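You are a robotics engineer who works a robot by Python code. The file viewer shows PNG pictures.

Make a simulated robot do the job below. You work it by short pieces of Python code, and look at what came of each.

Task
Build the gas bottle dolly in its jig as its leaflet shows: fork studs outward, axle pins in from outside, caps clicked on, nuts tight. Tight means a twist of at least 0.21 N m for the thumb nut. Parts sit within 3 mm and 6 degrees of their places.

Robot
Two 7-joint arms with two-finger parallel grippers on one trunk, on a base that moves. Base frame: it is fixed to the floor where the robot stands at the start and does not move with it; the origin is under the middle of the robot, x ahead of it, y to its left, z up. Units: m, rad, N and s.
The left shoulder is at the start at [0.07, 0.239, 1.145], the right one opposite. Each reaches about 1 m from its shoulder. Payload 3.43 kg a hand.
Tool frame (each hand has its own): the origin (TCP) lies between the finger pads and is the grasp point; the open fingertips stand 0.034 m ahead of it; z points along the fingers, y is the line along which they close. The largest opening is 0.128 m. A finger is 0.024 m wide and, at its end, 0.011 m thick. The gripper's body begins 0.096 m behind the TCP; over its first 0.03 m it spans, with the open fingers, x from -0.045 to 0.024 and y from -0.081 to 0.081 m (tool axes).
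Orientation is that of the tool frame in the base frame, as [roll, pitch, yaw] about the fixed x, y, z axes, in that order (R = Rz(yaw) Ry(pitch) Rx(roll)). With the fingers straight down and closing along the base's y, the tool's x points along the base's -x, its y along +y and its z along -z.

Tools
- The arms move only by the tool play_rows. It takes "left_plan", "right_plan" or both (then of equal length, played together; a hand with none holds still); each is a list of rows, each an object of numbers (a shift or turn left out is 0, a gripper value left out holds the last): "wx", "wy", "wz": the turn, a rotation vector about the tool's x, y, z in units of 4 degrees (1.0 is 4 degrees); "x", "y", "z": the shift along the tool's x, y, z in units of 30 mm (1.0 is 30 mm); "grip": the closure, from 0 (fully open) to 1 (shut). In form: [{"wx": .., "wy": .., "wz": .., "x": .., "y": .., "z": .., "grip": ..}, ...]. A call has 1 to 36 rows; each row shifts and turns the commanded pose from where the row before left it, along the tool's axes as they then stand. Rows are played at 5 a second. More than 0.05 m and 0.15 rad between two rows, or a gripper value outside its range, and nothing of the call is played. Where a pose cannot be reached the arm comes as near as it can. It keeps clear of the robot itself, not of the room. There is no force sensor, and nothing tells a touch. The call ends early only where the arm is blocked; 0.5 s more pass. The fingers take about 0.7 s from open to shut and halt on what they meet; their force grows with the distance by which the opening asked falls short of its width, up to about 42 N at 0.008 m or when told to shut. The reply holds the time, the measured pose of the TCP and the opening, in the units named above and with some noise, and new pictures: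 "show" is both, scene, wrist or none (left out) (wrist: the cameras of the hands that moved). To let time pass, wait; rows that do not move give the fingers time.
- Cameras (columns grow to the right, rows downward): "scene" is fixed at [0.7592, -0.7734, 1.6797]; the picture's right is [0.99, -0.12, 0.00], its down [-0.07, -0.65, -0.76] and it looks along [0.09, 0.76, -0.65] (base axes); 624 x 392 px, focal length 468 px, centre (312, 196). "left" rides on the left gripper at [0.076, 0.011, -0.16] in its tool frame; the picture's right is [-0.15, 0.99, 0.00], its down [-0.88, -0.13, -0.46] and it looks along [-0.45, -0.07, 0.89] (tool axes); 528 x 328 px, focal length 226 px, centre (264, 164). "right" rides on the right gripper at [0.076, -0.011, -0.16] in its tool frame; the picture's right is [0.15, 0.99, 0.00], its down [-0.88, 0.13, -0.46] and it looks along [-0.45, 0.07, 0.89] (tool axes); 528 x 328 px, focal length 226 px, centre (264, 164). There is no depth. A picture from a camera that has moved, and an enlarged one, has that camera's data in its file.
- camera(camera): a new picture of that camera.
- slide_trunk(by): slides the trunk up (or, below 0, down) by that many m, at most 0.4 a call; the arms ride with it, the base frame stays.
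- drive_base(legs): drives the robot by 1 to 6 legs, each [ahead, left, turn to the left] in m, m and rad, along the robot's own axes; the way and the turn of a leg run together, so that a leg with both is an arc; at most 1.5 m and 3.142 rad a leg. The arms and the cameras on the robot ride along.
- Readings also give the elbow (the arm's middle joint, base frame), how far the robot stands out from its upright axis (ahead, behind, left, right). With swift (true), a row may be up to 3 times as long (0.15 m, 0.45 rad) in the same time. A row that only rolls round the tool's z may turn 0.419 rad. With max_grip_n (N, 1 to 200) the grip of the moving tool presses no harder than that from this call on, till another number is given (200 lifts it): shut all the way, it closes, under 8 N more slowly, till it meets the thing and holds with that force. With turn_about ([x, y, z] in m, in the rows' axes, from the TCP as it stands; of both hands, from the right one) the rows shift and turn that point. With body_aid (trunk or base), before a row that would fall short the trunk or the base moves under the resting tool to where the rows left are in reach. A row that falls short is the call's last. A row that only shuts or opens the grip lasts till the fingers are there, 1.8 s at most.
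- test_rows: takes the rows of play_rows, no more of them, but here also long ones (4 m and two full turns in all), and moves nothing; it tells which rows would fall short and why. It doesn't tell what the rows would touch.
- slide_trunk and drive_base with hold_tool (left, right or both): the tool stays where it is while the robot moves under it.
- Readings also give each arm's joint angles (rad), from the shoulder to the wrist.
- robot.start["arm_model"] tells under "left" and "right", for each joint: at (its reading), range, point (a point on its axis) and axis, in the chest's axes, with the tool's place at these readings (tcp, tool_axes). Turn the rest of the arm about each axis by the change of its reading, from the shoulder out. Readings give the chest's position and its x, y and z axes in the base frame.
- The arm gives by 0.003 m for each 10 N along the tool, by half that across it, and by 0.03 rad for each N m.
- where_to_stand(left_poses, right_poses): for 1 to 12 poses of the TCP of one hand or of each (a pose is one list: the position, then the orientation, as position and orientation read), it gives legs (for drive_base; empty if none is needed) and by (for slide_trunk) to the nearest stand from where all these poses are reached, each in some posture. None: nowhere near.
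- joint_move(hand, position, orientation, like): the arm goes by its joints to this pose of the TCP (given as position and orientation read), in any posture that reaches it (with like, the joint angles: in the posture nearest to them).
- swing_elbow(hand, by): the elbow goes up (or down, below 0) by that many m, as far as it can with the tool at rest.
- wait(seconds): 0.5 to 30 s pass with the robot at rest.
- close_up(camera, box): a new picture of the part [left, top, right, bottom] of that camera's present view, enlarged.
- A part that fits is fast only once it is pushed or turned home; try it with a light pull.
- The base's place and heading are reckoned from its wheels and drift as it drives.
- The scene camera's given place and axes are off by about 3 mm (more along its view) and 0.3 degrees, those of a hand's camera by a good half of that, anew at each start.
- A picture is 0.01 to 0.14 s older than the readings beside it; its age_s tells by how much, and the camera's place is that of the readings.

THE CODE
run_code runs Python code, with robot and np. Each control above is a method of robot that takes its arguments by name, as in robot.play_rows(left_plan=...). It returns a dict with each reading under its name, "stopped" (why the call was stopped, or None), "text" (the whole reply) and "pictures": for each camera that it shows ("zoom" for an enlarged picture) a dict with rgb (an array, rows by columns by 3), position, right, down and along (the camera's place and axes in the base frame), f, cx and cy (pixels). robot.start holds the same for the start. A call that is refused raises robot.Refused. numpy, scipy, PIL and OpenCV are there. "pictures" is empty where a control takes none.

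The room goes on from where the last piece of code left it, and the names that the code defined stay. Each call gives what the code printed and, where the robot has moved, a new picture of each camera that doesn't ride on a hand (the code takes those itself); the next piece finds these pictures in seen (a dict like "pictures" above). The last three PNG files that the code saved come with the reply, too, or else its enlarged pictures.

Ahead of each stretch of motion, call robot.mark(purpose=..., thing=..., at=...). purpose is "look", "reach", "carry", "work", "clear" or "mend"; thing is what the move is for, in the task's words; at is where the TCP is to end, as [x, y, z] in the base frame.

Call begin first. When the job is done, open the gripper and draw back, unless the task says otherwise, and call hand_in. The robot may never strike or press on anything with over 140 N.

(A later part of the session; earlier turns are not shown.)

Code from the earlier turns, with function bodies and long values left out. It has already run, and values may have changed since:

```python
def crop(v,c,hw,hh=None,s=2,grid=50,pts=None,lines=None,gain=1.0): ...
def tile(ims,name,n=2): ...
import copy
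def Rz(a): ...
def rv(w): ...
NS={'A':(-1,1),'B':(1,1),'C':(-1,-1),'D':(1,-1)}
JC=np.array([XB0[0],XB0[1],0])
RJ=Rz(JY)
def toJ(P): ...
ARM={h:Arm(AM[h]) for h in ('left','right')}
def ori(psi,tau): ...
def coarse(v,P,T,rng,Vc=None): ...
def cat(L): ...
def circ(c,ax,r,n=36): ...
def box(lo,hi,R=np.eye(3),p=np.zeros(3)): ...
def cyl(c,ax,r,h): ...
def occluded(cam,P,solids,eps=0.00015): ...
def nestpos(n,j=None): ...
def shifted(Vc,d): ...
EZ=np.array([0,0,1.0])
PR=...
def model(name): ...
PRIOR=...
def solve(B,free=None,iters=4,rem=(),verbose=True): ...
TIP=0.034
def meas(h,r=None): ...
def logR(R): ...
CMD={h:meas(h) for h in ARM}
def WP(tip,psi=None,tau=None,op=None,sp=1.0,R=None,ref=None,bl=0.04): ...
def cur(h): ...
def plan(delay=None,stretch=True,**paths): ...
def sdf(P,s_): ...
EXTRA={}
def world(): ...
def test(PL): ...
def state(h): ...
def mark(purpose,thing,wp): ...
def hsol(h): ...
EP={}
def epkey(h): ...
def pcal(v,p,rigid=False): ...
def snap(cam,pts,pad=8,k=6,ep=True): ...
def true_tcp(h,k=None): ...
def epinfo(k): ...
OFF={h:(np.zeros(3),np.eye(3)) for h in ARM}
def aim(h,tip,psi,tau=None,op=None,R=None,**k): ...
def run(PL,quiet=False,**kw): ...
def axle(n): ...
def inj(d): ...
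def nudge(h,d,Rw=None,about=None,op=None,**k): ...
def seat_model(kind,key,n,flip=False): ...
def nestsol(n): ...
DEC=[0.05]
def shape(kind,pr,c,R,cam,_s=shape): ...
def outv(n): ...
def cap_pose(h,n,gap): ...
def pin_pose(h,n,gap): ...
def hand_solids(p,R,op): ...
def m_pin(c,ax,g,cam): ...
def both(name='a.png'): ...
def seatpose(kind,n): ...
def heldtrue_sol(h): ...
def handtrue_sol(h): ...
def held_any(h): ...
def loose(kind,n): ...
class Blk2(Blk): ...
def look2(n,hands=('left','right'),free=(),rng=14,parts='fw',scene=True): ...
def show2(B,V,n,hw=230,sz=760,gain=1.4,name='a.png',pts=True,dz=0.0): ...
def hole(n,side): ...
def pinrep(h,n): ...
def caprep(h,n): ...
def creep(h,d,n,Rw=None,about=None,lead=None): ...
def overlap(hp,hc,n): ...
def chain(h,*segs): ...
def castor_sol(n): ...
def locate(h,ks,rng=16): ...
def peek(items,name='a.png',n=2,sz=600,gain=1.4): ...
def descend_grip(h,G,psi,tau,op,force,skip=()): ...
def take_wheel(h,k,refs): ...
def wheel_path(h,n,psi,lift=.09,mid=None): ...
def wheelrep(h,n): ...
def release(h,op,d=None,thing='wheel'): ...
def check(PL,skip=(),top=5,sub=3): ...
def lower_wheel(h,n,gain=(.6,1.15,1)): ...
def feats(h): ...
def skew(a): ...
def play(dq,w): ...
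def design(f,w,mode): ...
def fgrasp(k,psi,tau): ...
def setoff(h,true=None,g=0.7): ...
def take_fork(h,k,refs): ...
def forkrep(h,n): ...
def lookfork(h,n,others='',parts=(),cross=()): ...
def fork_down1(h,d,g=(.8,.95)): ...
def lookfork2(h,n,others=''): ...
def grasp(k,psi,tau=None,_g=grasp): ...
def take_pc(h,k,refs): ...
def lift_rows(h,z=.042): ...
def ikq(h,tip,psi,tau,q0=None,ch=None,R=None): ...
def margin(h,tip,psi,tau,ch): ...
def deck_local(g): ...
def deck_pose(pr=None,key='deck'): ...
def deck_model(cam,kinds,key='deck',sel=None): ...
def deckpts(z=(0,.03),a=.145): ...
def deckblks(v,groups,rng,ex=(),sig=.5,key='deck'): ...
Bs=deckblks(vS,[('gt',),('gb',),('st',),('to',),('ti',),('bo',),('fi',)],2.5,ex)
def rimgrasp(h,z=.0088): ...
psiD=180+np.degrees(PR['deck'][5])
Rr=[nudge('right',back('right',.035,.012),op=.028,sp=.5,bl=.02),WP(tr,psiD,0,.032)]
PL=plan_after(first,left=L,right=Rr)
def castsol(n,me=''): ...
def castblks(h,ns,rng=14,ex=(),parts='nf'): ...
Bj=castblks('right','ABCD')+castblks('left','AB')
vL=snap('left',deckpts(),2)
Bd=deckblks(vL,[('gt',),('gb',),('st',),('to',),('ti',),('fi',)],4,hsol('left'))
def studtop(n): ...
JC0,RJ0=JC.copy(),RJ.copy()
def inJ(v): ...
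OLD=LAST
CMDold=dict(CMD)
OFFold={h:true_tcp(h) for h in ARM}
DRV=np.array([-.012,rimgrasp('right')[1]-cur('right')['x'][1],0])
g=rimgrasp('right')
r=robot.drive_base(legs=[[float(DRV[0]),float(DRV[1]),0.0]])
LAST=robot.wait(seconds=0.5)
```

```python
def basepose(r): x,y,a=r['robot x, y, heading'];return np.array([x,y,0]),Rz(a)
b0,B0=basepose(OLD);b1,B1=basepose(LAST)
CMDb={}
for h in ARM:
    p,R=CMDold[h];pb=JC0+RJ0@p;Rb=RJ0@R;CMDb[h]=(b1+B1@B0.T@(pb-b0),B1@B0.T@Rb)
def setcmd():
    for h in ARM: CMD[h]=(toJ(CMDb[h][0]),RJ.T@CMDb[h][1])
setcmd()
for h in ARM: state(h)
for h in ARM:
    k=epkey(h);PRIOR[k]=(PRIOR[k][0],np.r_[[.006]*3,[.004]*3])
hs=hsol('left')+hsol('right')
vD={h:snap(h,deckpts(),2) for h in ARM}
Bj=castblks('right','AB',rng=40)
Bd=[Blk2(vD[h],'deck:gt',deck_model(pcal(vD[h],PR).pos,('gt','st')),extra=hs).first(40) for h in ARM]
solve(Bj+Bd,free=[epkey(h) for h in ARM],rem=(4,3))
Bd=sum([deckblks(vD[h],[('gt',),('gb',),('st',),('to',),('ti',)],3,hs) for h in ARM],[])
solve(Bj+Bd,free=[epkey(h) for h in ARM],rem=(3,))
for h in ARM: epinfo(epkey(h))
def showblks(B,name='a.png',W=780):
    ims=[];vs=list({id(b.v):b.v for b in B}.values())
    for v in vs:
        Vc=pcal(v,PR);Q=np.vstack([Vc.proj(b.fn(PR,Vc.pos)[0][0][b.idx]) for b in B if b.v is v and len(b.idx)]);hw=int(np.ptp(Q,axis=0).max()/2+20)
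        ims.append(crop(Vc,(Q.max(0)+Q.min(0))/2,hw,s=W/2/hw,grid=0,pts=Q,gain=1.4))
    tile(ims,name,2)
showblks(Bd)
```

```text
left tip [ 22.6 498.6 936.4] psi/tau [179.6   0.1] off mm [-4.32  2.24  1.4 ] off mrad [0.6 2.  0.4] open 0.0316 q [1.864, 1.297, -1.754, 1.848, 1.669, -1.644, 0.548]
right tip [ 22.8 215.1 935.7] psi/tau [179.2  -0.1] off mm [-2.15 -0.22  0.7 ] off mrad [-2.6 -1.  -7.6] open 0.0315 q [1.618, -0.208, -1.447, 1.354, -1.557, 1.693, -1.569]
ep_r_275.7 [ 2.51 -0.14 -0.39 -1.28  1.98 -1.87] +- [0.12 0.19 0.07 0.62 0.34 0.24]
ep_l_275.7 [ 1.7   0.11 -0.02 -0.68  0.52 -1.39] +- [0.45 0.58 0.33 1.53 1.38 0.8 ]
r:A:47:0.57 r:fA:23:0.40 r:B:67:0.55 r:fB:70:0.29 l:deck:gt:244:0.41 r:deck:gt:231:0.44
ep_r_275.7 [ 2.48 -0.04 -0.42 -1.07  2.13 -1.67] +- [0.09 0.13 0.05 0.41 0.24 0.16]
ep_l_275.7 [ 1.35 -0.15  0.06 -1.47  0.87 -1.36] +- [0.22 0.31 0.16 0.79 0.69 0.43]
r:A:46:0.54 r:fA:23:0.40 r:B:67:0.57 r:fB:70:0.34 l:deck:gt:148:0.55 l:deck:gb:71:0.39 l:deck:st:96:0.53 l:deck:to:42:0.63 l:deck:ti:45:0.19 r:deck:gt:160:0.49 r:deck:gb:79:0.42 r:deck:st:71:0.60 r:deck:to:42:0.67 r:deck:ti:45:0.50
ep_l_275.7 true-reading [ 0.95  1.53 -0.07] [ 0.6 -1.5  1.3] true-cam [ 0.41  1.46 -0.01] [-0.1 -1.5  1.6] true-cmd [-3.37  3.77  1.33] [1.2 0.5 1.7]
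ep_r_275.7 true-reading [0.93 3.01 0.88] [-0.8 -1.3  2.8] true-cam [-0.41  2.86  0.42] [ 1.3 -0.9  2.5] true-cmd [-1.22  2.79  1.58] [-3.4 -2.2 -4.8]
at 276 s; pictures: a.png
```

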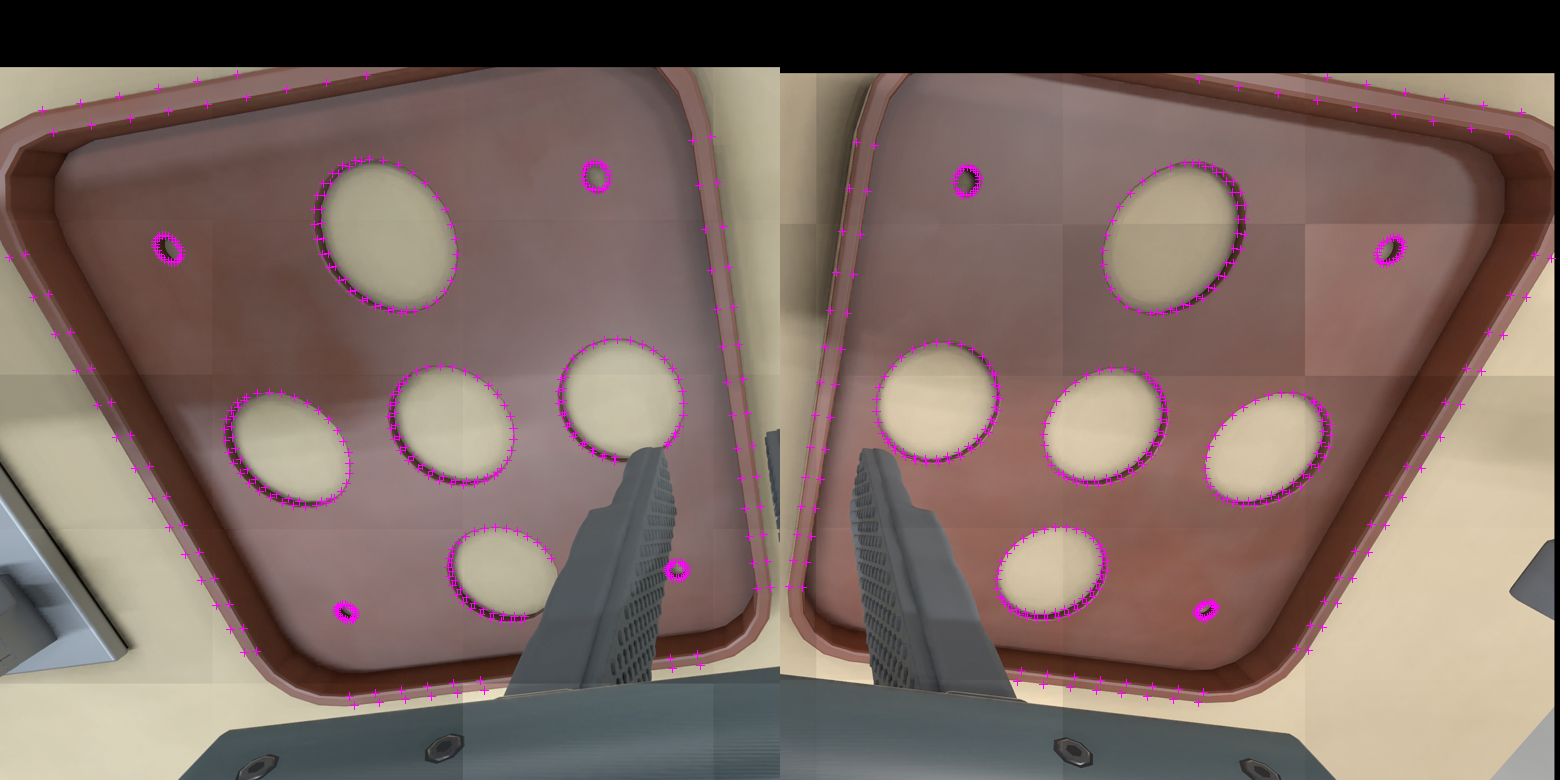

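```python
TRUE={h:true_tcp(h) for h in ARM}
def shiftframe(d,a,about):
    """robot-derived J points move by d and turn by a about `about`"""
    global JC,RJ
    A=Rz(a);t=np.array(about)+d-A@np.array(about)     # new = A old + t
    RJn=RJ@A.T;JC=JC-RJn@t;RJ=RJn
shiftframe(np.array([.0001,.0022,0]),.0018,[.02,.36,0])
for h in ARM:
    p0,R0=OFFold[h];pc,Rc=CMDold[h];p,R=TRUE[h];dR=R0@Rc.T;Rn=dR.T@R;tip=p+R[:,2]*TIP-(p0+R0[:,2]*TIP-pc-Rc[:,2]*TIP)
    CMD[h]=(tip-Rn[:,2]*TIP,Rn);state(h);k='ep_%s_%.1f'%(h[0],LAST['clock']);EP.pop(k)
    OFF[h]=(p+R[:,2]*TIP-tip,dR);print(OFF[h][0]*1000,logR(dR)*1000)
def deck_sol(c=None,R=None):
    if c is None: c,R=deck_pose()
    g=PR['dg'];E,S=deck_local(g);S=S+[box([-g[0]+.005,-g[0]+.005,0],[g[0]-.005,g[0]-.005,g[3]])]
    return [(t,R@cc+c,R@Rs,h) for t,cc,Rs,h in S]
EXTRA['deck']=deck_sol()
psiD=180+np.degrees(PR['deck'][5]);DEC[0]=.06
def rimgrasp(h,z=.0085):
    c,R=deck_pose();g=PR['dg'];return c+R@[0,(g[0]-g[1]/2)*(1 if h=='left' else -1),z]
GD={h:rimgrasp(h) for h in ARM};print(GD)
PL=plan(**{h:[aim(h,GD[h]+EZ*.04,psiD,0,.030,sp=.7,bl=.02),aim(h,GD[h],psiD,0,.030,sp=.4)] for h in ARM});check(PL);test(PL);print(len(PL['left']))
```

```text
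left tip [ 22.5 500.8 936.4] psi/tau [179.7   0.1] off mm [-3.29  1.82  1.67] off mrad [1.1 1.9 1.1] open 0.0316 q [1.864, 1.297, -1.754, 1.848, 1.669, -1.644, 0.548]
[-2.1905  1.1465  1.5931] [1.6965 0.3807 0.6315]
right tip [ 23.1 217.3 935.7] psi/tau [179.3  -0.1] off mm [-0.91 -1.31  0.99] off mrad [-2.3 -2.4 -6.5] open 0.0315 q [1.618, -0.208, -1.447, 1.354, -1.557, 1.693, -1.569]
[-0.3427 -0.5061  1.8695] [-3.017  -3.6367 -5.5272]
{'left': array([0.024 , 0.5079, 0.8283]), 'right': array([0.0225, 0.2263, 0.8283])}
left rows 24 ikerr 0.0000 margin (0.38, 6, 3) q [ 1.5   1.3  -1.61  1.82  1.52 -1.47  0.52] | deck:1.8@23 table:5.4@23 shelf:211.9@23 pB:317.3@23 plate:321.2@23
right rows 24 ikerr 0.0000 margin (0.18, 2, 4) q [ 1.5  -0.23 -1.62  1.31 -1.62  1.51 -1.61] | deck:1.5@23 table:5.0@23 fB:65.3@23 plate:66.8@23 wB:78.3@23
  between arms 118 mm @14
  test: every row is in reach
8
at 276 s; pictures: scene
```

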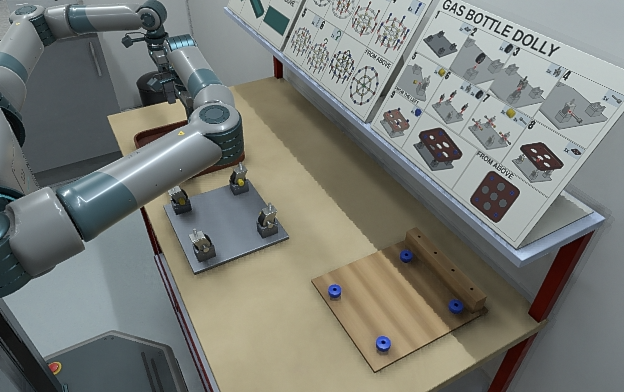

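```python
mark('reach','deck',aim('right',GD['right'],psiD,0));run(PL)
def lookdeck(free,rng=14,ex=(),kinds=(('gt',),('gb',),('st',),('to',),('ti',))):
    hs=hsol('left')+hsol('right')+list(ex)
    vD={h:snap(h,deckpts(),2) for h in ARM}
    Bd=[Blk2(vD[h],'deck:gt',deck_model(pcal(vD[h],PR).pos,('gt','st')),extra=hs).first(rng) for h in ARM]
    solve(Bd,free=free,rem=(4,),verbose=False)
    Bd=sum([deckblks(vD[h],kinds,3,hs) for h in ARM],[])
    solve(Bd,free=free,rem=(3,),verbose=False)
    print(' '.join('%s%s:%d:%.2f'%(b.v.cam[0],b.name[4:],len(b.idx),np.median(np.abs(b.err(PR))) if len(b.idx) else -1) for b in Bd))
    for h in ARM: epinfo(epkey(h))
    return Bd,vD
Bd,vD=lookdeck([epkey(h) for h in ARM])
for h in ARM:
    p,R=true_tcp(h);print(h,'tip - target',np.round((p+R[:,2]*TIP-GD[h])*1000,2),np.round(logR(R@ori(psiD,0).T)*1000,1))
showblks(Bd)
```

```text
clock 277.7 chest z 1.1444
left tip [ 23.  508.  828.1] psi/tau [179.8   0.2] off mm [-3.21  1.31  1.37] off mrad [1.1 3.4 2.1] open 0.0307 q [1.663, 1.306, -1.801, 1.838, 1.553, -1.428, 0.529]
right tip [ 22.  224.6 827.8] psi/tau [179.7  -0.2] off mm [-0.9  -2.2   1.39] off mrad [-5.6 -6.6 -5.1] open 0.0304 q [1.475, -0.218, -1.574, 1.34, -1.672, 1.566, -1.581]
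l:gt:126:0.57 l:gb:61:0.66 l:st:34:0.50 l:to:15:0.67 l:ti:15:0.97 r:gt:132:0.66 r:gb:61:0.75 r:st:41:0.65 r:to:15:0.73 r:ti:15:1.02
ep_l_277.7 true-reading [ 0.94 -0.11  0.54] [ 0.1  0.9 -1.1] true-cam [ 1.22 -1.09  0.49] [ 0.8  1.7 -2. ] true-cmd [-2.27  1.2   1.91] [1.2 4.3 1. ]
ep_r_277.7 true-reading [1.04 0.86 0.34] [1.8 0.9 0. ] true-cam [1.08 1.15 0.34] [-1.2 -0.8  0.3] true-cmd [ 0.14 -1.33  1.74] [-3.8 -5.7 -5.1]
left tip - target [-0.08  0.05  0.32] [-0.5  3.9  0.3]
right tip - target [ 0.48 -0.83 -0.13] [-0.8 -2.1  0.5]
at 278 s; pictures: scene, a.png
```

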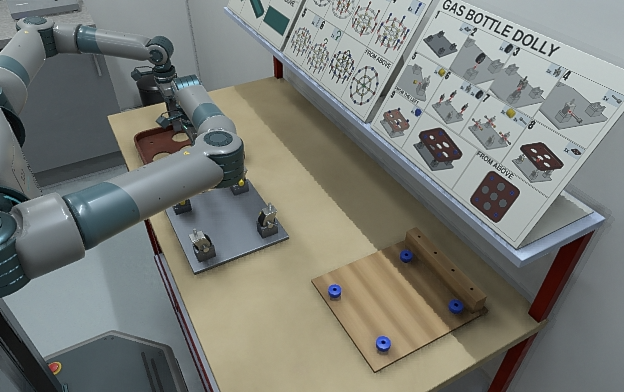

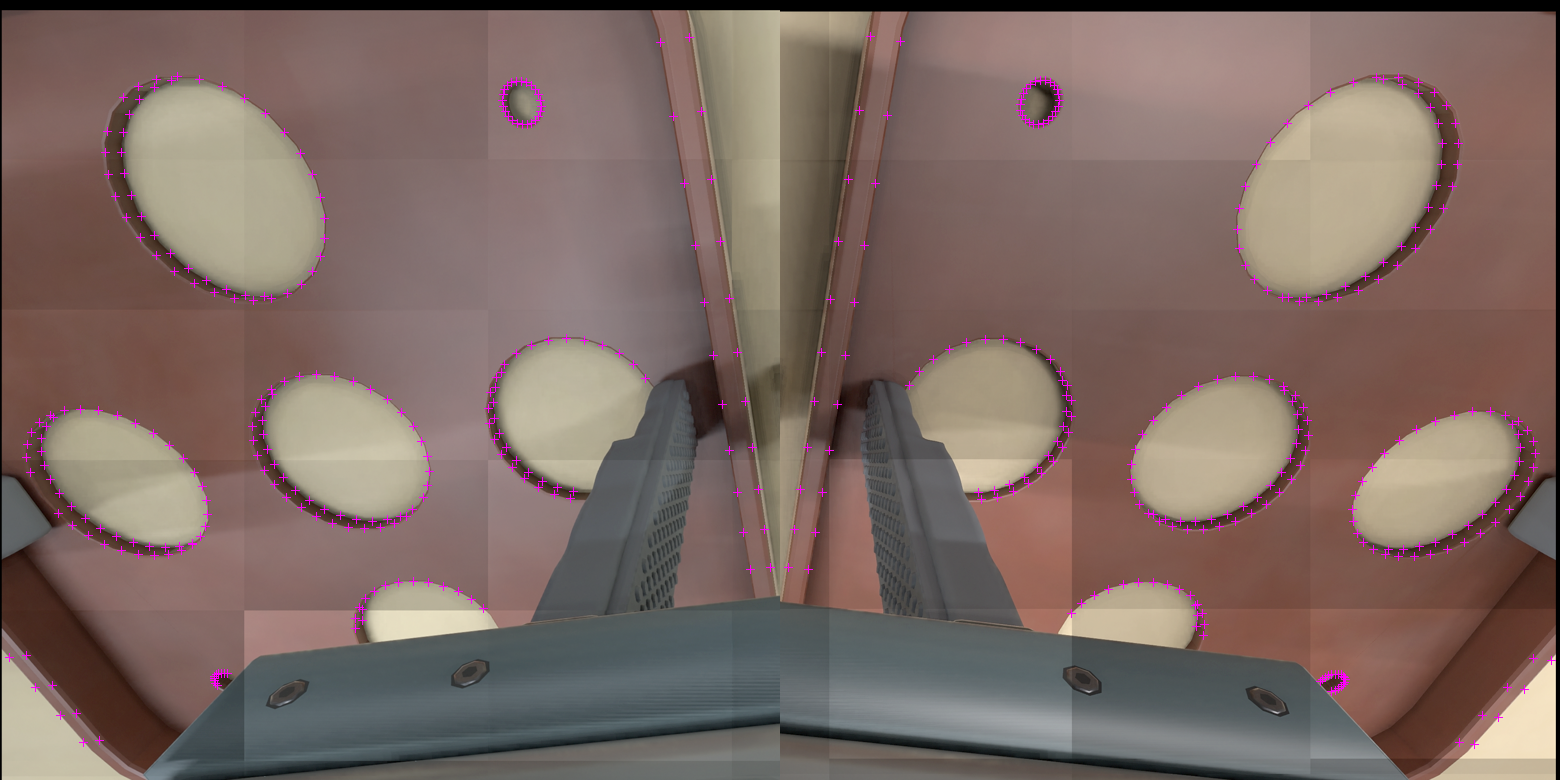

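```python
run({h:np.array([np.r_[cur(h)['x'],0.0]]) for h in ARM},max_grip_n=40)
PRIOR['deck']=(PR['deck'].copy(),np.array([.0006,.0006,.0002,.001,.001,.003]))
Bd,vD=lookdeck([epkey(h) for h in ARM]+['deck']);print(PR['deck']*1000)
c,R=deck_pose()
REL={}
for h in ARM:
    p,Rh=true_tcp(h);REL[h]=(R.T@(p+Rh[:,2]*TIP-c),R.T@Rh);print(h,REL[h][0]*1000,logR(REL[h][1]@ori(180,0).T)*1000)
showblks(Bd)
```

```text
clock 278.3 chest z 1.1444
left tip [ 22.6 507.7 828.1] psi/tau [179.6   0.2] off mm [-3.67  0.95  1.37] off mrad [-1.9  4.4 -0.9] open 0.0077 q [1.662, 1.306, -1.801, 1.838, 1.557, -1.428, 0.529]
right tip [ 22.8 226.4 828.3] psi/tau [179.7  -0.1] off mm [-0.05 -0.34  1.89] off mrad [-3.6 -4.6 -5.1] open 0.0076 q [1.475, -0.22, -1.573, 1.337, -1.672, 1.566, -1.583]
l:gt:134:0.61 l:gb:65:0.66 l:st:32:0.51 l:to:10:0.69 l:ti:14:1.08 r:gt:141:0.74 r:gb:68:0.75 r:st:43:0.72 r:to:11:0.66 r:ti:14:1.12
ep_l_278.3 true-reading [0.61 0.1  0.56] [0.5 0.4 0.9] true-cam [0.48 0.09 0.77] [-2.   0.1 -1.1] true-cmd [-3.07  1.05  1.93] [-1.4  4.8 -0. ]
ep_r_278.3 true-reading [ 0.2  -0.29 -0.24] [ 0.3 -0.3  0.1] true-cam [-0.51  1.05 -0.7 ] [-0.3 -0.4  1.2] true-cmd [ 0.14 -0.63  1.66] [-3.3 -4.9 -5. ]
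[ 22.9772 366.9541 819.7835  -0.0024   0.1194  -5.2299]
left [ -0.5398 140.8024   8.8763] [-3.1137  4.2766 -0.8628]
right [   0.7685 -140.8199    8.2805] [-0.2741 -1.406   0.319 ]
at 278 s; pictures: scene, a.png
```

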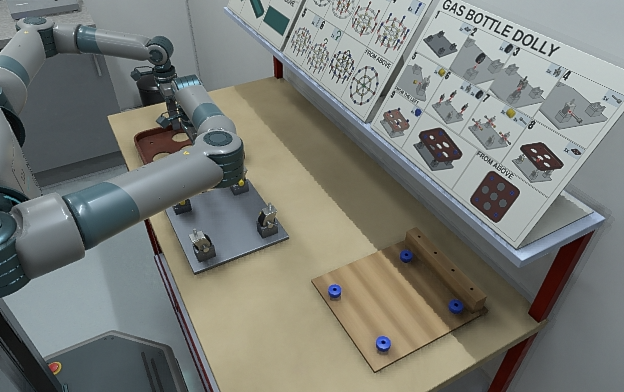

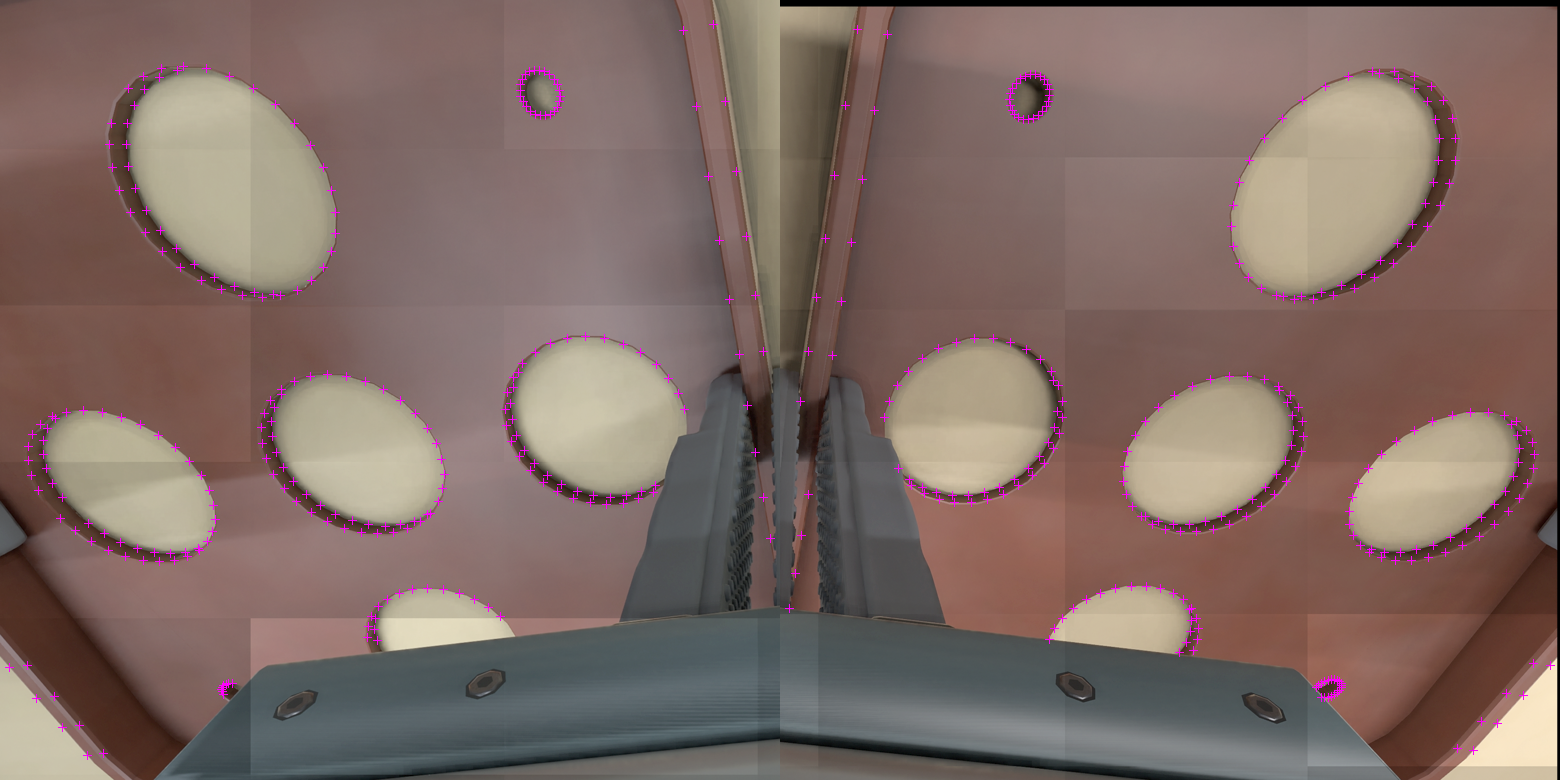

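```python
EXTRA['deck']=[]
c0,R0=deck_pose();tgt=np.r_[np.mean([studtop(n)[:2] for n in NS],0),.9236+.008+.001];print(tgt)
def bothpath(ds,sp=.7):
    out={}
    for h in ARM: out[h]=[nudge(h,d,op=0.,sp=s,bl=b) for d,s,b in ds]
    return out
ds=[(np.array([0,-.002,.045]),.5,.03),(np.array([-.004,-.06,.125]),.7,.04),(np.array([tgt[0]-c0[0],tgt[1]-c0[1]+.04,.125]),.75,.025),(tgt-c0,.5,.02)]
DEC[0]=.05
PL=plan(**bothpath(ds));check(PL);test(PL);print(len(PL['left']))
print(np.abs((PL['left'][:,:3]-cur('left')['x'][:3])-(PL['right'][:,:3]-cur('right')['x'][:3])).max())
# deck clearance along the path
Wd={k:v for k,v in world().items() if k not in('table','deck')}
gp=np.array([[x,y,0] for x in np.linspace(-.145,.145,30) for y in np.linspace(-.145,.145,30)])
for i,x in enumerate(PL['left']):
    c=c0+x[:3]-cur('left')['x'][:3];P=gp+c
    d=min((min(sdf(P,s).min() for s in S),k) for k,S in Wd.items());print(i,np.round(c*1000),'%.0f %s'%(d[0]*1000,d[1]),end=' | ')
```

```text
[ 0.0013 -0.0027  0.9326]
left rows 57 ikerr 0.0000 margin (0.26, 6, 33) q [ 1.57  0.62 -1.38  2.08  1.67 -1.74  1.47] | table:7.8@0 fB:76.6@56 wB:79.5@56 fA:80.5@56 wA:82.8@56
right rows 57 ikerr 0.0000 margin (0.18, 2, 3) q [ 1.57  0.65 -1.38  2.09 -1.47  1.73 -1.69] | table:7.4@0 fB:66.4@0 wB:77.1@21 fD:77.5@48 fC:79.0@48
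  between arms 118 mm @33
  test: every row is in reach
19
2.7755575615628914e-16
0 [ 23. 367. 827.] 90 plate | 1 [ 23. 366. 847.] 91 plate | 2 [ 23. 359. 870.] 91 plate | 3 [ 21. 343. 895.] 81 pA | 4 [ 20. 325. 919.] 72 pA | 5 [ 19. 301. 938.] 60 fA | 6 [ 17. 270. 945.] 35 fA | 7 [ 14. 237. 945.] 21 fA | 8 [ 12. 205. 945.] 21 fA | 9 [ 10. 172. 945.] 21 fA | 10 [  8. 140. 945.] 21 fA | 11 [  6. 107. 945.] 21 fA | 12 [  4.  75. 945.] 21 fA | 13 [  2.  44. 944.] 20 fB | 14 [  1.  20. 940.] 16 fA | 15 [  1.   8. 936.] 12 fA | 16 [  1.   2. 934.] 11 fA | 17 [  1.  -1. 933.] 10 fA | 18 [  1.  -3. 933.] 9 fA |
at 278 s; pictures: scene
```

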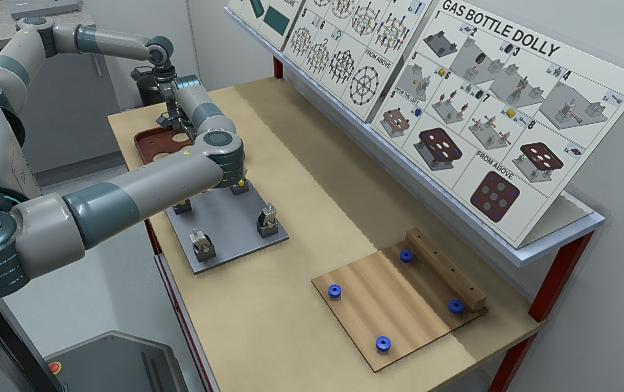

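```python
mark('carry','deck',dict(x=PL['right'][-1,:8]));run(PL)
# deck pose from the hands, then from the pictures
cs=[]
for h in ARM:
    p,R=true_tcp(h);cs.append(p+R[:,2]*TIP)
PR['deck']=np.r_[(cs[0]+cs[1])/2-Rz(-.0053)@(REL['left'][0]+REL['right'][0])/2,0,0,-.0053];print(PR['deck']*1000)
PRIOR['deck']=(PR['deck'].copy(),np.array([.003,.003,.003,.01,.01,.01]))
Bd,vD=lookdeck([epkey(h) for h in ARM]+['deck'],rng=20);print(PR['deck']*1000)
showblks(Bd)
peek([('left',studtop('A'),.018),('right',studtop('C'),.018),('scene',studtop('C'),.06),('scene',studtop('D'),.06)],name='b.png',n=2,sz=600)
```

```text
clock 282.7 chest z 1.1473
left tip [  1.5 136.4 939. ] psi/tau [179.4   0.4] off mm [-3.07 -0.64 -0.54] off mrad [-6.8  7.4 -4.9] open 0.0078 q [1.819, 0.634, -1.696, 2.103, 1.759, -1.485, 1.443]
right tip [  -0.5 -145.7  942.6] psi/tau [179.3  -0.3] off mm [-1.69 -2.88  3.38] off mrad [-11.7  -8.6 -13.1] open 0.0076 q [1.616, 0.651, -1.426, 2.122, -1.459, 1.707, -1.655]
[  0.3419  -4.6352 932.2235   0.       0.      -5.3   ]
l:gt:119:0.84 l:gb:46:1.03 l:st:23:1.45 l:to:2:2.15 l:ti:7:1.29 r:gt:137:0.85 r:gb:60:0.77 r:st:36:1.19 r:to:7:0.99 r:ti:9:0.96
ep_l_282.7 true-reading [ 0.63 -0.06  0.14] [-0.8 -1.2 -0.9] true-cam [ 0.1  -0.85 -0.74] [-2.9 -0.8 -1.6] true-cmd [-2.44 -0.7  -0.41] [-7.6  6.2 -5.8]
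ep_r_282.7 true-reading [-0.48  0.52 -0.05] [1.7 1.  2.2] true-cam [-0.52  0.33  0.55] [2.7 1.1 1. ] true-cmd [-2.17 -2.36  3.32] [ -9.9  -7.6 -10.9]
[  0.3704  -4.5286 932.7171  -5.1835   1.6673 -10.7722]
at 283 s; pictures: scene, a.png, b.png
```

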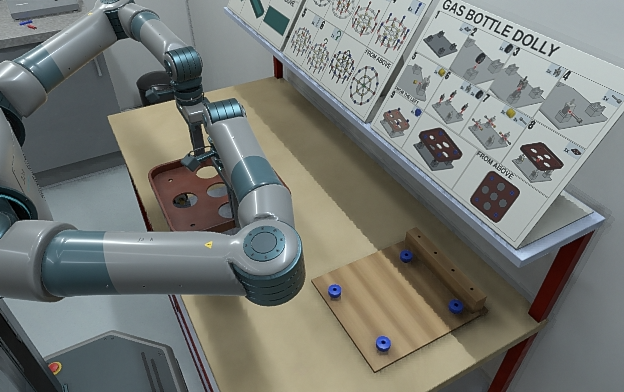

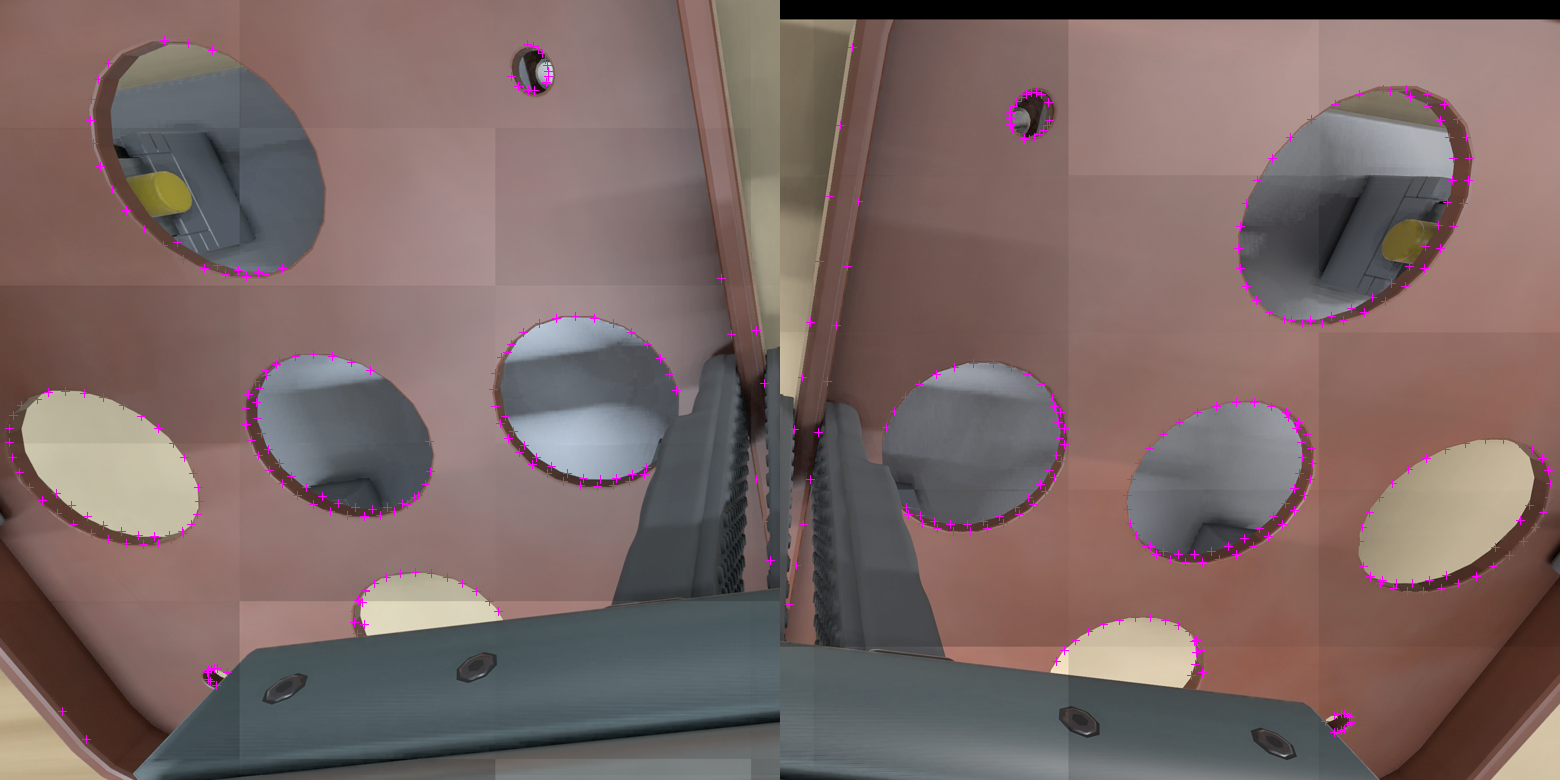

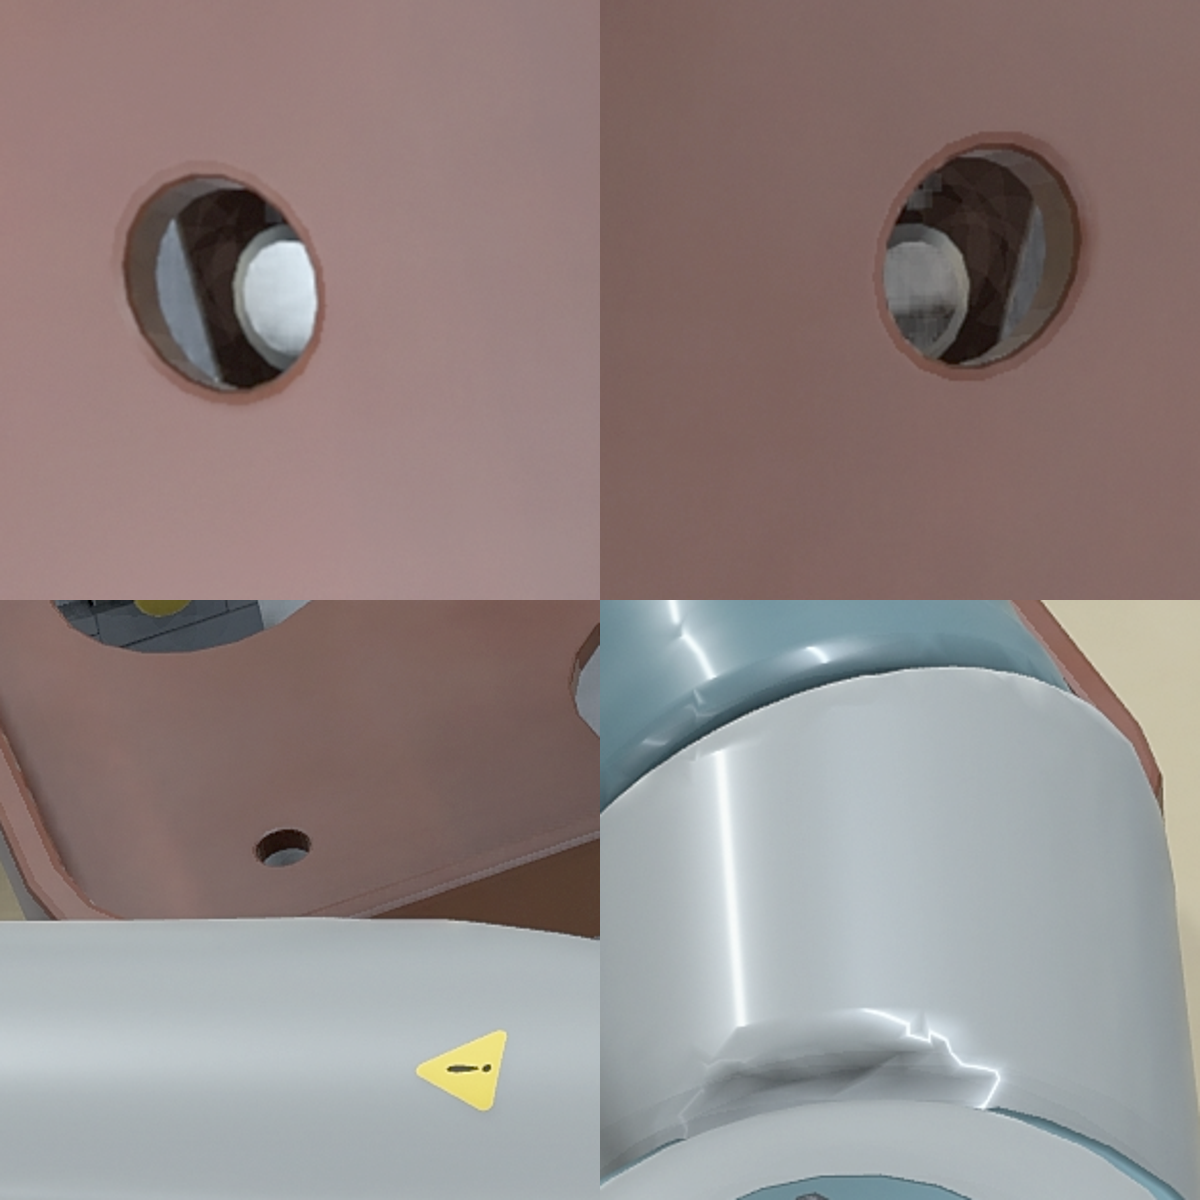

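```python
def through(cam,P,m=.0004):
    c,R=deck_pose();g=PR['dg'];o=(cam-c)@R;L=(P-c)@R;ok=np.zeros(len(P),bool)
    H=[(Rz(k*np.pi/2)@[g[4],g[4],0],g[5]) for k in range(4)]+[(Rz(k*np.pi/2)@[g[6],0,0],g[7]-.0005) for k in range(4)]+[(np.zeros(3),g[7]-.0005)]
    for hc,r in H:
        a=np.ones(len(P),bool)
        for z in(0,g[3]):
            Q=L+(o-L)*((z-L[:,2])/(o[2]-L[:,2]))[:,None];a&=(np.linalg.norm(Q[:,:2]-hc[:2],axis=1)<r-m)|(L[:,2]>z)
        ok|=a
    return ok
def masked(mdl,cam):
    keys,fn=mdl;(P,T),S=fn(PR,cam);m=through(cam,P)
    def f(pr,c):
        (P,T),S=fn(pr,c);return (P[m],T[m]),S
    return (keys,f),m.sum()
def stud_model(n):
    def fn(pr,cam):
        key='f'+n;j=pr['jig'];Rj=Rz(j[3]);c=nestpos(n,j)+EZ*pr['nest'][5]+Rj@pr[key][:3];R=Rj@rv(pr[key][3:])@(Rz(np.pi) if NS[n][0]<0 else np.eye(3));g=pr['fork']
        return circ(c+R@[g[4],0,g[5]],R[:,2],STR,28),[]
    return ['f'+n,'jig'],fn
```

```text
at 283 s; pictures: none, as the robot has not moved
```

```python
STR=.003
def fitdeck(rng=14,first=True,nests=True):
    hs=hsol('left')+hsol('right');free=[epkey(h) for h in ARM]+['deck']
    vD={h:snap(h,deckpts(),2) for h in ARM}
    Bd=[Blk2(vD[h],'deck:gt',deck_model(pcal(vD[h],PR).pos,('gt',)),extra=hs).first(rng) for h in ARM]
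    solve(Bd,free=free,rem=(4,),verbose=False)
    Bd=sum([deckblks(vD[h],(('gt',),('gb',)),3,hs) for h in ARM],[]);solve(Bd,free=free,rem=(3,),verbose=False)
    Bx=[]
    for rep in range(2):
        Bx=[]
        for h,n in(('left','A'),('right','C')):
            pos=pcal(vD[h],PR).pos;m,k=masked(stud_model(n),pos)
            if k>=8:
                b=Blk2(vD[h],'stud'+n,m,sig=.3)
                if rep==0:
                    Vc=pcal(vD[h],PR);(P,T),S=b.fn(PR,Vc.pos);d=coarse(vD[h],P,T,12,Vc);b.rematch(2.5,shifted(Vc,d))
                else: b.rematch(2.5)
                Bx.append(b)
            for n2 in ('ABCD' if nests else ''):
                m,k=masked(model(n2),pos);b=Blk2(vD[h],'nest'+n2,m,extra=hs+castsol(n2,'n'),sig=.5);(P,T),S=b.fn(PR,pos)
                if k and (~occluded(pos,P,list(S)+b.extra)).sum()>=10:
                    b.rematch(6 if rep==0 else 3)
                    if rep==1: Bx.append(b)
        solve(Bd+Bx,free=free,rem=(3,),verbose=False)
    print(' '.join('%s:%s:%d:%.2f'%(b.v.cam[0],b.name,len(b.idx),np.median(np.abs(b.err(PR))) if len(b.idx) else -1) for b in Bd+Bx))
    for h in ARM: epinfo(epkey(h))
    c,R=deck_pose();print('deck',np.round(PR['deck']*1000,2))
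    for n in NS: print(n,'hole - stud',inj(c+R@[NS[n][0]*.095,NS[n][1]*.095,0]-studtop(n)),end='  ')
    print();return Bd,Bx,vD
Bd,Bx,vD=fitdeck()
def showstuds(Bx,vD,name='a.png'):
    ims=[]
    for h,n in(('left','A'),('right','C')):
        Vc=pcal(vD[h],PR);c,R=deck_pose();hc=c+R@[NS[n][0]*.095,NS[n][1]*.095,PR['dg'][3]]
        Q=list(Vc.proj(circ(studtop(n),EZ,STR,16)[0]))+list(Vc.proj(circ(hc,EZ,.005,20)[0]))
        ims.append(crop(Vc,hc,70,s=5,grid=0,pts=Q,gain=1.4))
    for b in Bx:
        if b.name.startswith('nest') and len(b.idx)>8 and len(ims)<4:
            Vc=pcal(b.v,PR);Q=Vc.proj(b.fn(PR,Vc.pos)[0][0][b.idx]);ims.append(crop(Vc,Q.mean(0),175,s=2,grid=0,pts=Q,gain=1.6))
    tile(ims,name,2)
showstuds(Bx,vD)
```

```text
l:deck:gt:137:0.73 l:deck:gb:67:0.64 r:deck:gt:139:0.83 r:deck:gb:68:0.71 l:studA:13:0.07 l:nestC:38:0.55 l:nestD:13:0.55 r:studC:13:0.61 r:nestA:21:0.57 r:nestB:14:0.74
ep_l_282.7 true-reading [ 0.56 -0.14 -1.38] [ 1.6  0.9 -0.5] true-cam [ 0.04 -0.94 -2.25] [-0.5  1.4 -1.2] true-cmd [-2.5  -0.78 -1.92] [-5.2  8.4 -5.3]
ep_r_282.7 true-reading [-0.56 -0.19 -1.62] [-2.6  1.3  0.5] true-cam [-0.61 -0.37 -1.01] [-1.7  1.4 -0.7] true-cmd [-2.26 -3.07  1.76] [-14.3  -7.3 -12.5]
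deck [  0.61  -4.95 930.17 -13.01  -0.26 -15.7 ]
A hole - stud [-0.31 -1.14  5.33]  B hole - stud [ 0.57 -3.61  5.1 ]  C hole - stud [-1.26 -0.67  7.8 ]  D hole - stud [-1.55 -3.71  7.93]
at 283 s; pictures: a.png
```

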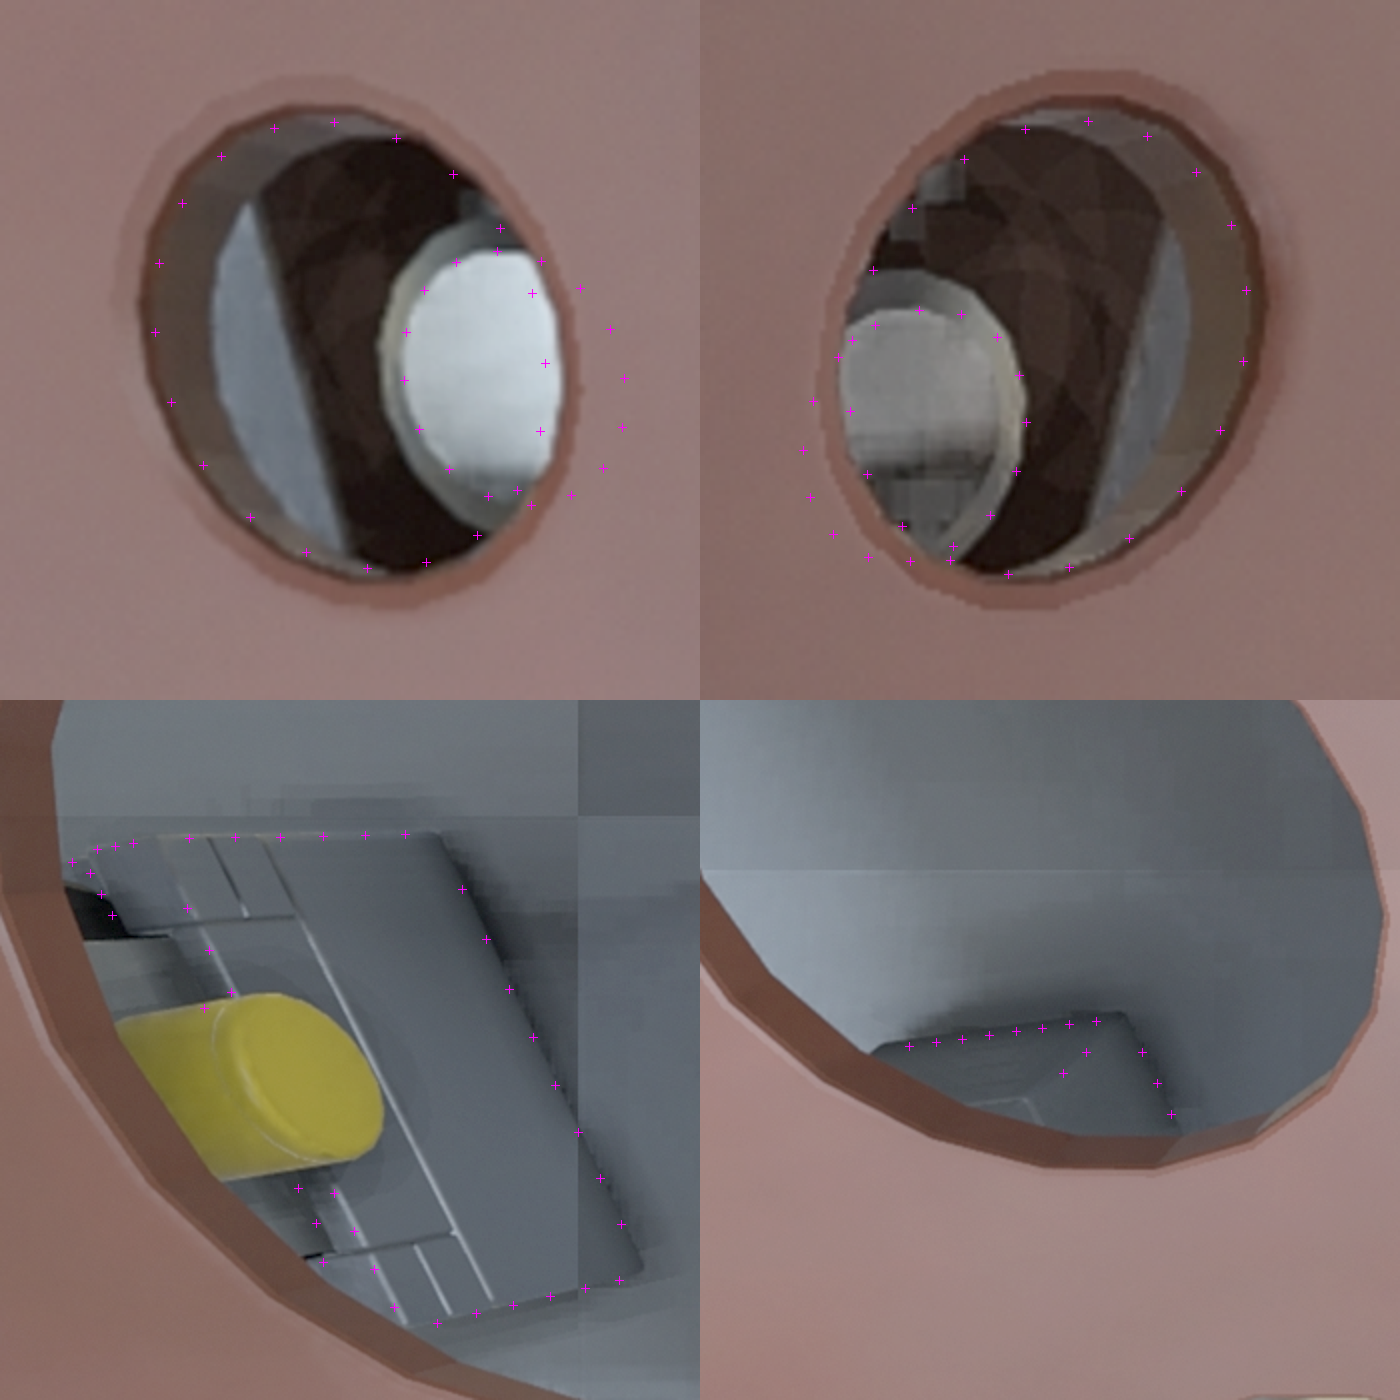

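```python
def deckmove(dc,drot,n,lead=True):
    dc=np.array(dc,float);w=np.array(drot,float);PLx={}
    for h in ARM:
        d=dc+np.cross(w,[0,.141*(1 if h=='left' else -1),0]);ld=d-EZ*dc[2]
        PLx[h]=creep(h,d,n,lead=ld if lead else None)
    return PLx
PL=deckmove([.0006,.0018,-.0042],[.012,0,.0095],4)
mark('carry','deck',dict(x=PL['right'][-1,:8]));run(PL)
PR['deck']=PR['deck']+np.array([.0006,.0018,-.0042,.010,0,.008]);PRIOR['deck']=(PR['deck'].copy(),np.array([.003,.003,.003,.01,.01,.01]))
def stud_model(n):
    def fn(pr,cam):
        key='f'+n;j=pr['jig'];Rj=Rz(j[3]);c=nestpos(n,j)+EZ*pr['nest'][5]+Rj@pr[key][:3];R=Rj@rv(pr[key][3:])@(Rz(np.pi) if NS[n][0]<0 else np.eye(3));g=pr['fork']
        t=c+R@[g[4],0,g[5]]
        return cat([circ(t,R[:,2],STR,28),circ(t-R[:,2]*.0012,R[:,2],.004,28)]),[cyl(t-R[:,2]*.012,R[:,2],.004,.0216)]
    return ['f'+n,'jig'],fn
Bd,Bx,vD=fitdeck();showstuds(Bx,vD)
```

```text
clock 283.7 chest z 1.1473
left tip [  1.2 139.  937.8] psi/tau [179.6   0.5] off mm [-2.59  0.1   0.77] off mrad [ 2.3  9.4 -0.9] open 0.0078 q [1.819, 0.634, -1.7, 2.103, 1.756, -1.489, 1.445]
right tip [   2.2 -142.8  938.5] psi/tau [179.7  -0.2] off mm [-0.93 -1.79  5.17] off mrad [-2.4 -7.6 -5.1] open 0.0076 q [1.604, 0.651, -1.426, 2.117, -1.468, 1.696, -1.667]
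l:deck:gt:138:0.70 l:deck:gb:66:0.64 r:deck:gt:138:0.83 r:deck:gb:66:0.65 l:studA:40:0.10 l:nestC:29:0.60 l:nestD:11:0.20 r:studC:23:0.13 r:nestA:28:1.29 r:nestB:14:0.27
ep_l_283.7 true-reading [ 0.95 -0.4  -0.26] [ 0.  -4.1 -2. ] true-cam [-0.43 -1.17  0.19] [-0.9 -3.5 -4.5] true-cmd [-1.64 -0.3   0.51] [ 2.4  5.2 -2.9]
ep_r_283.7 true-reading [-1.39 -0.64 -1.18] [-0.6 -0.9 -2.9] true-cam [0.03 0.56 0.6 ] [-0.1 -3.3 -1.4] true-cmd [-2.32 -2.43  3.99] [-3.1 -8.5 -7.9]
deck [  1.51  -2.54 928.48  -2.19  -3.31 -10.44]
A hole - stud [0.08 0.78 4.38]  B hole - stud [ 0.96 -0.69  4.72]  C hole - stud [0.12 1.23 4.8 ]  D hole - stud [-0.16 -0.82  5.49]
at 284 s; pictures: scene, a.png
```

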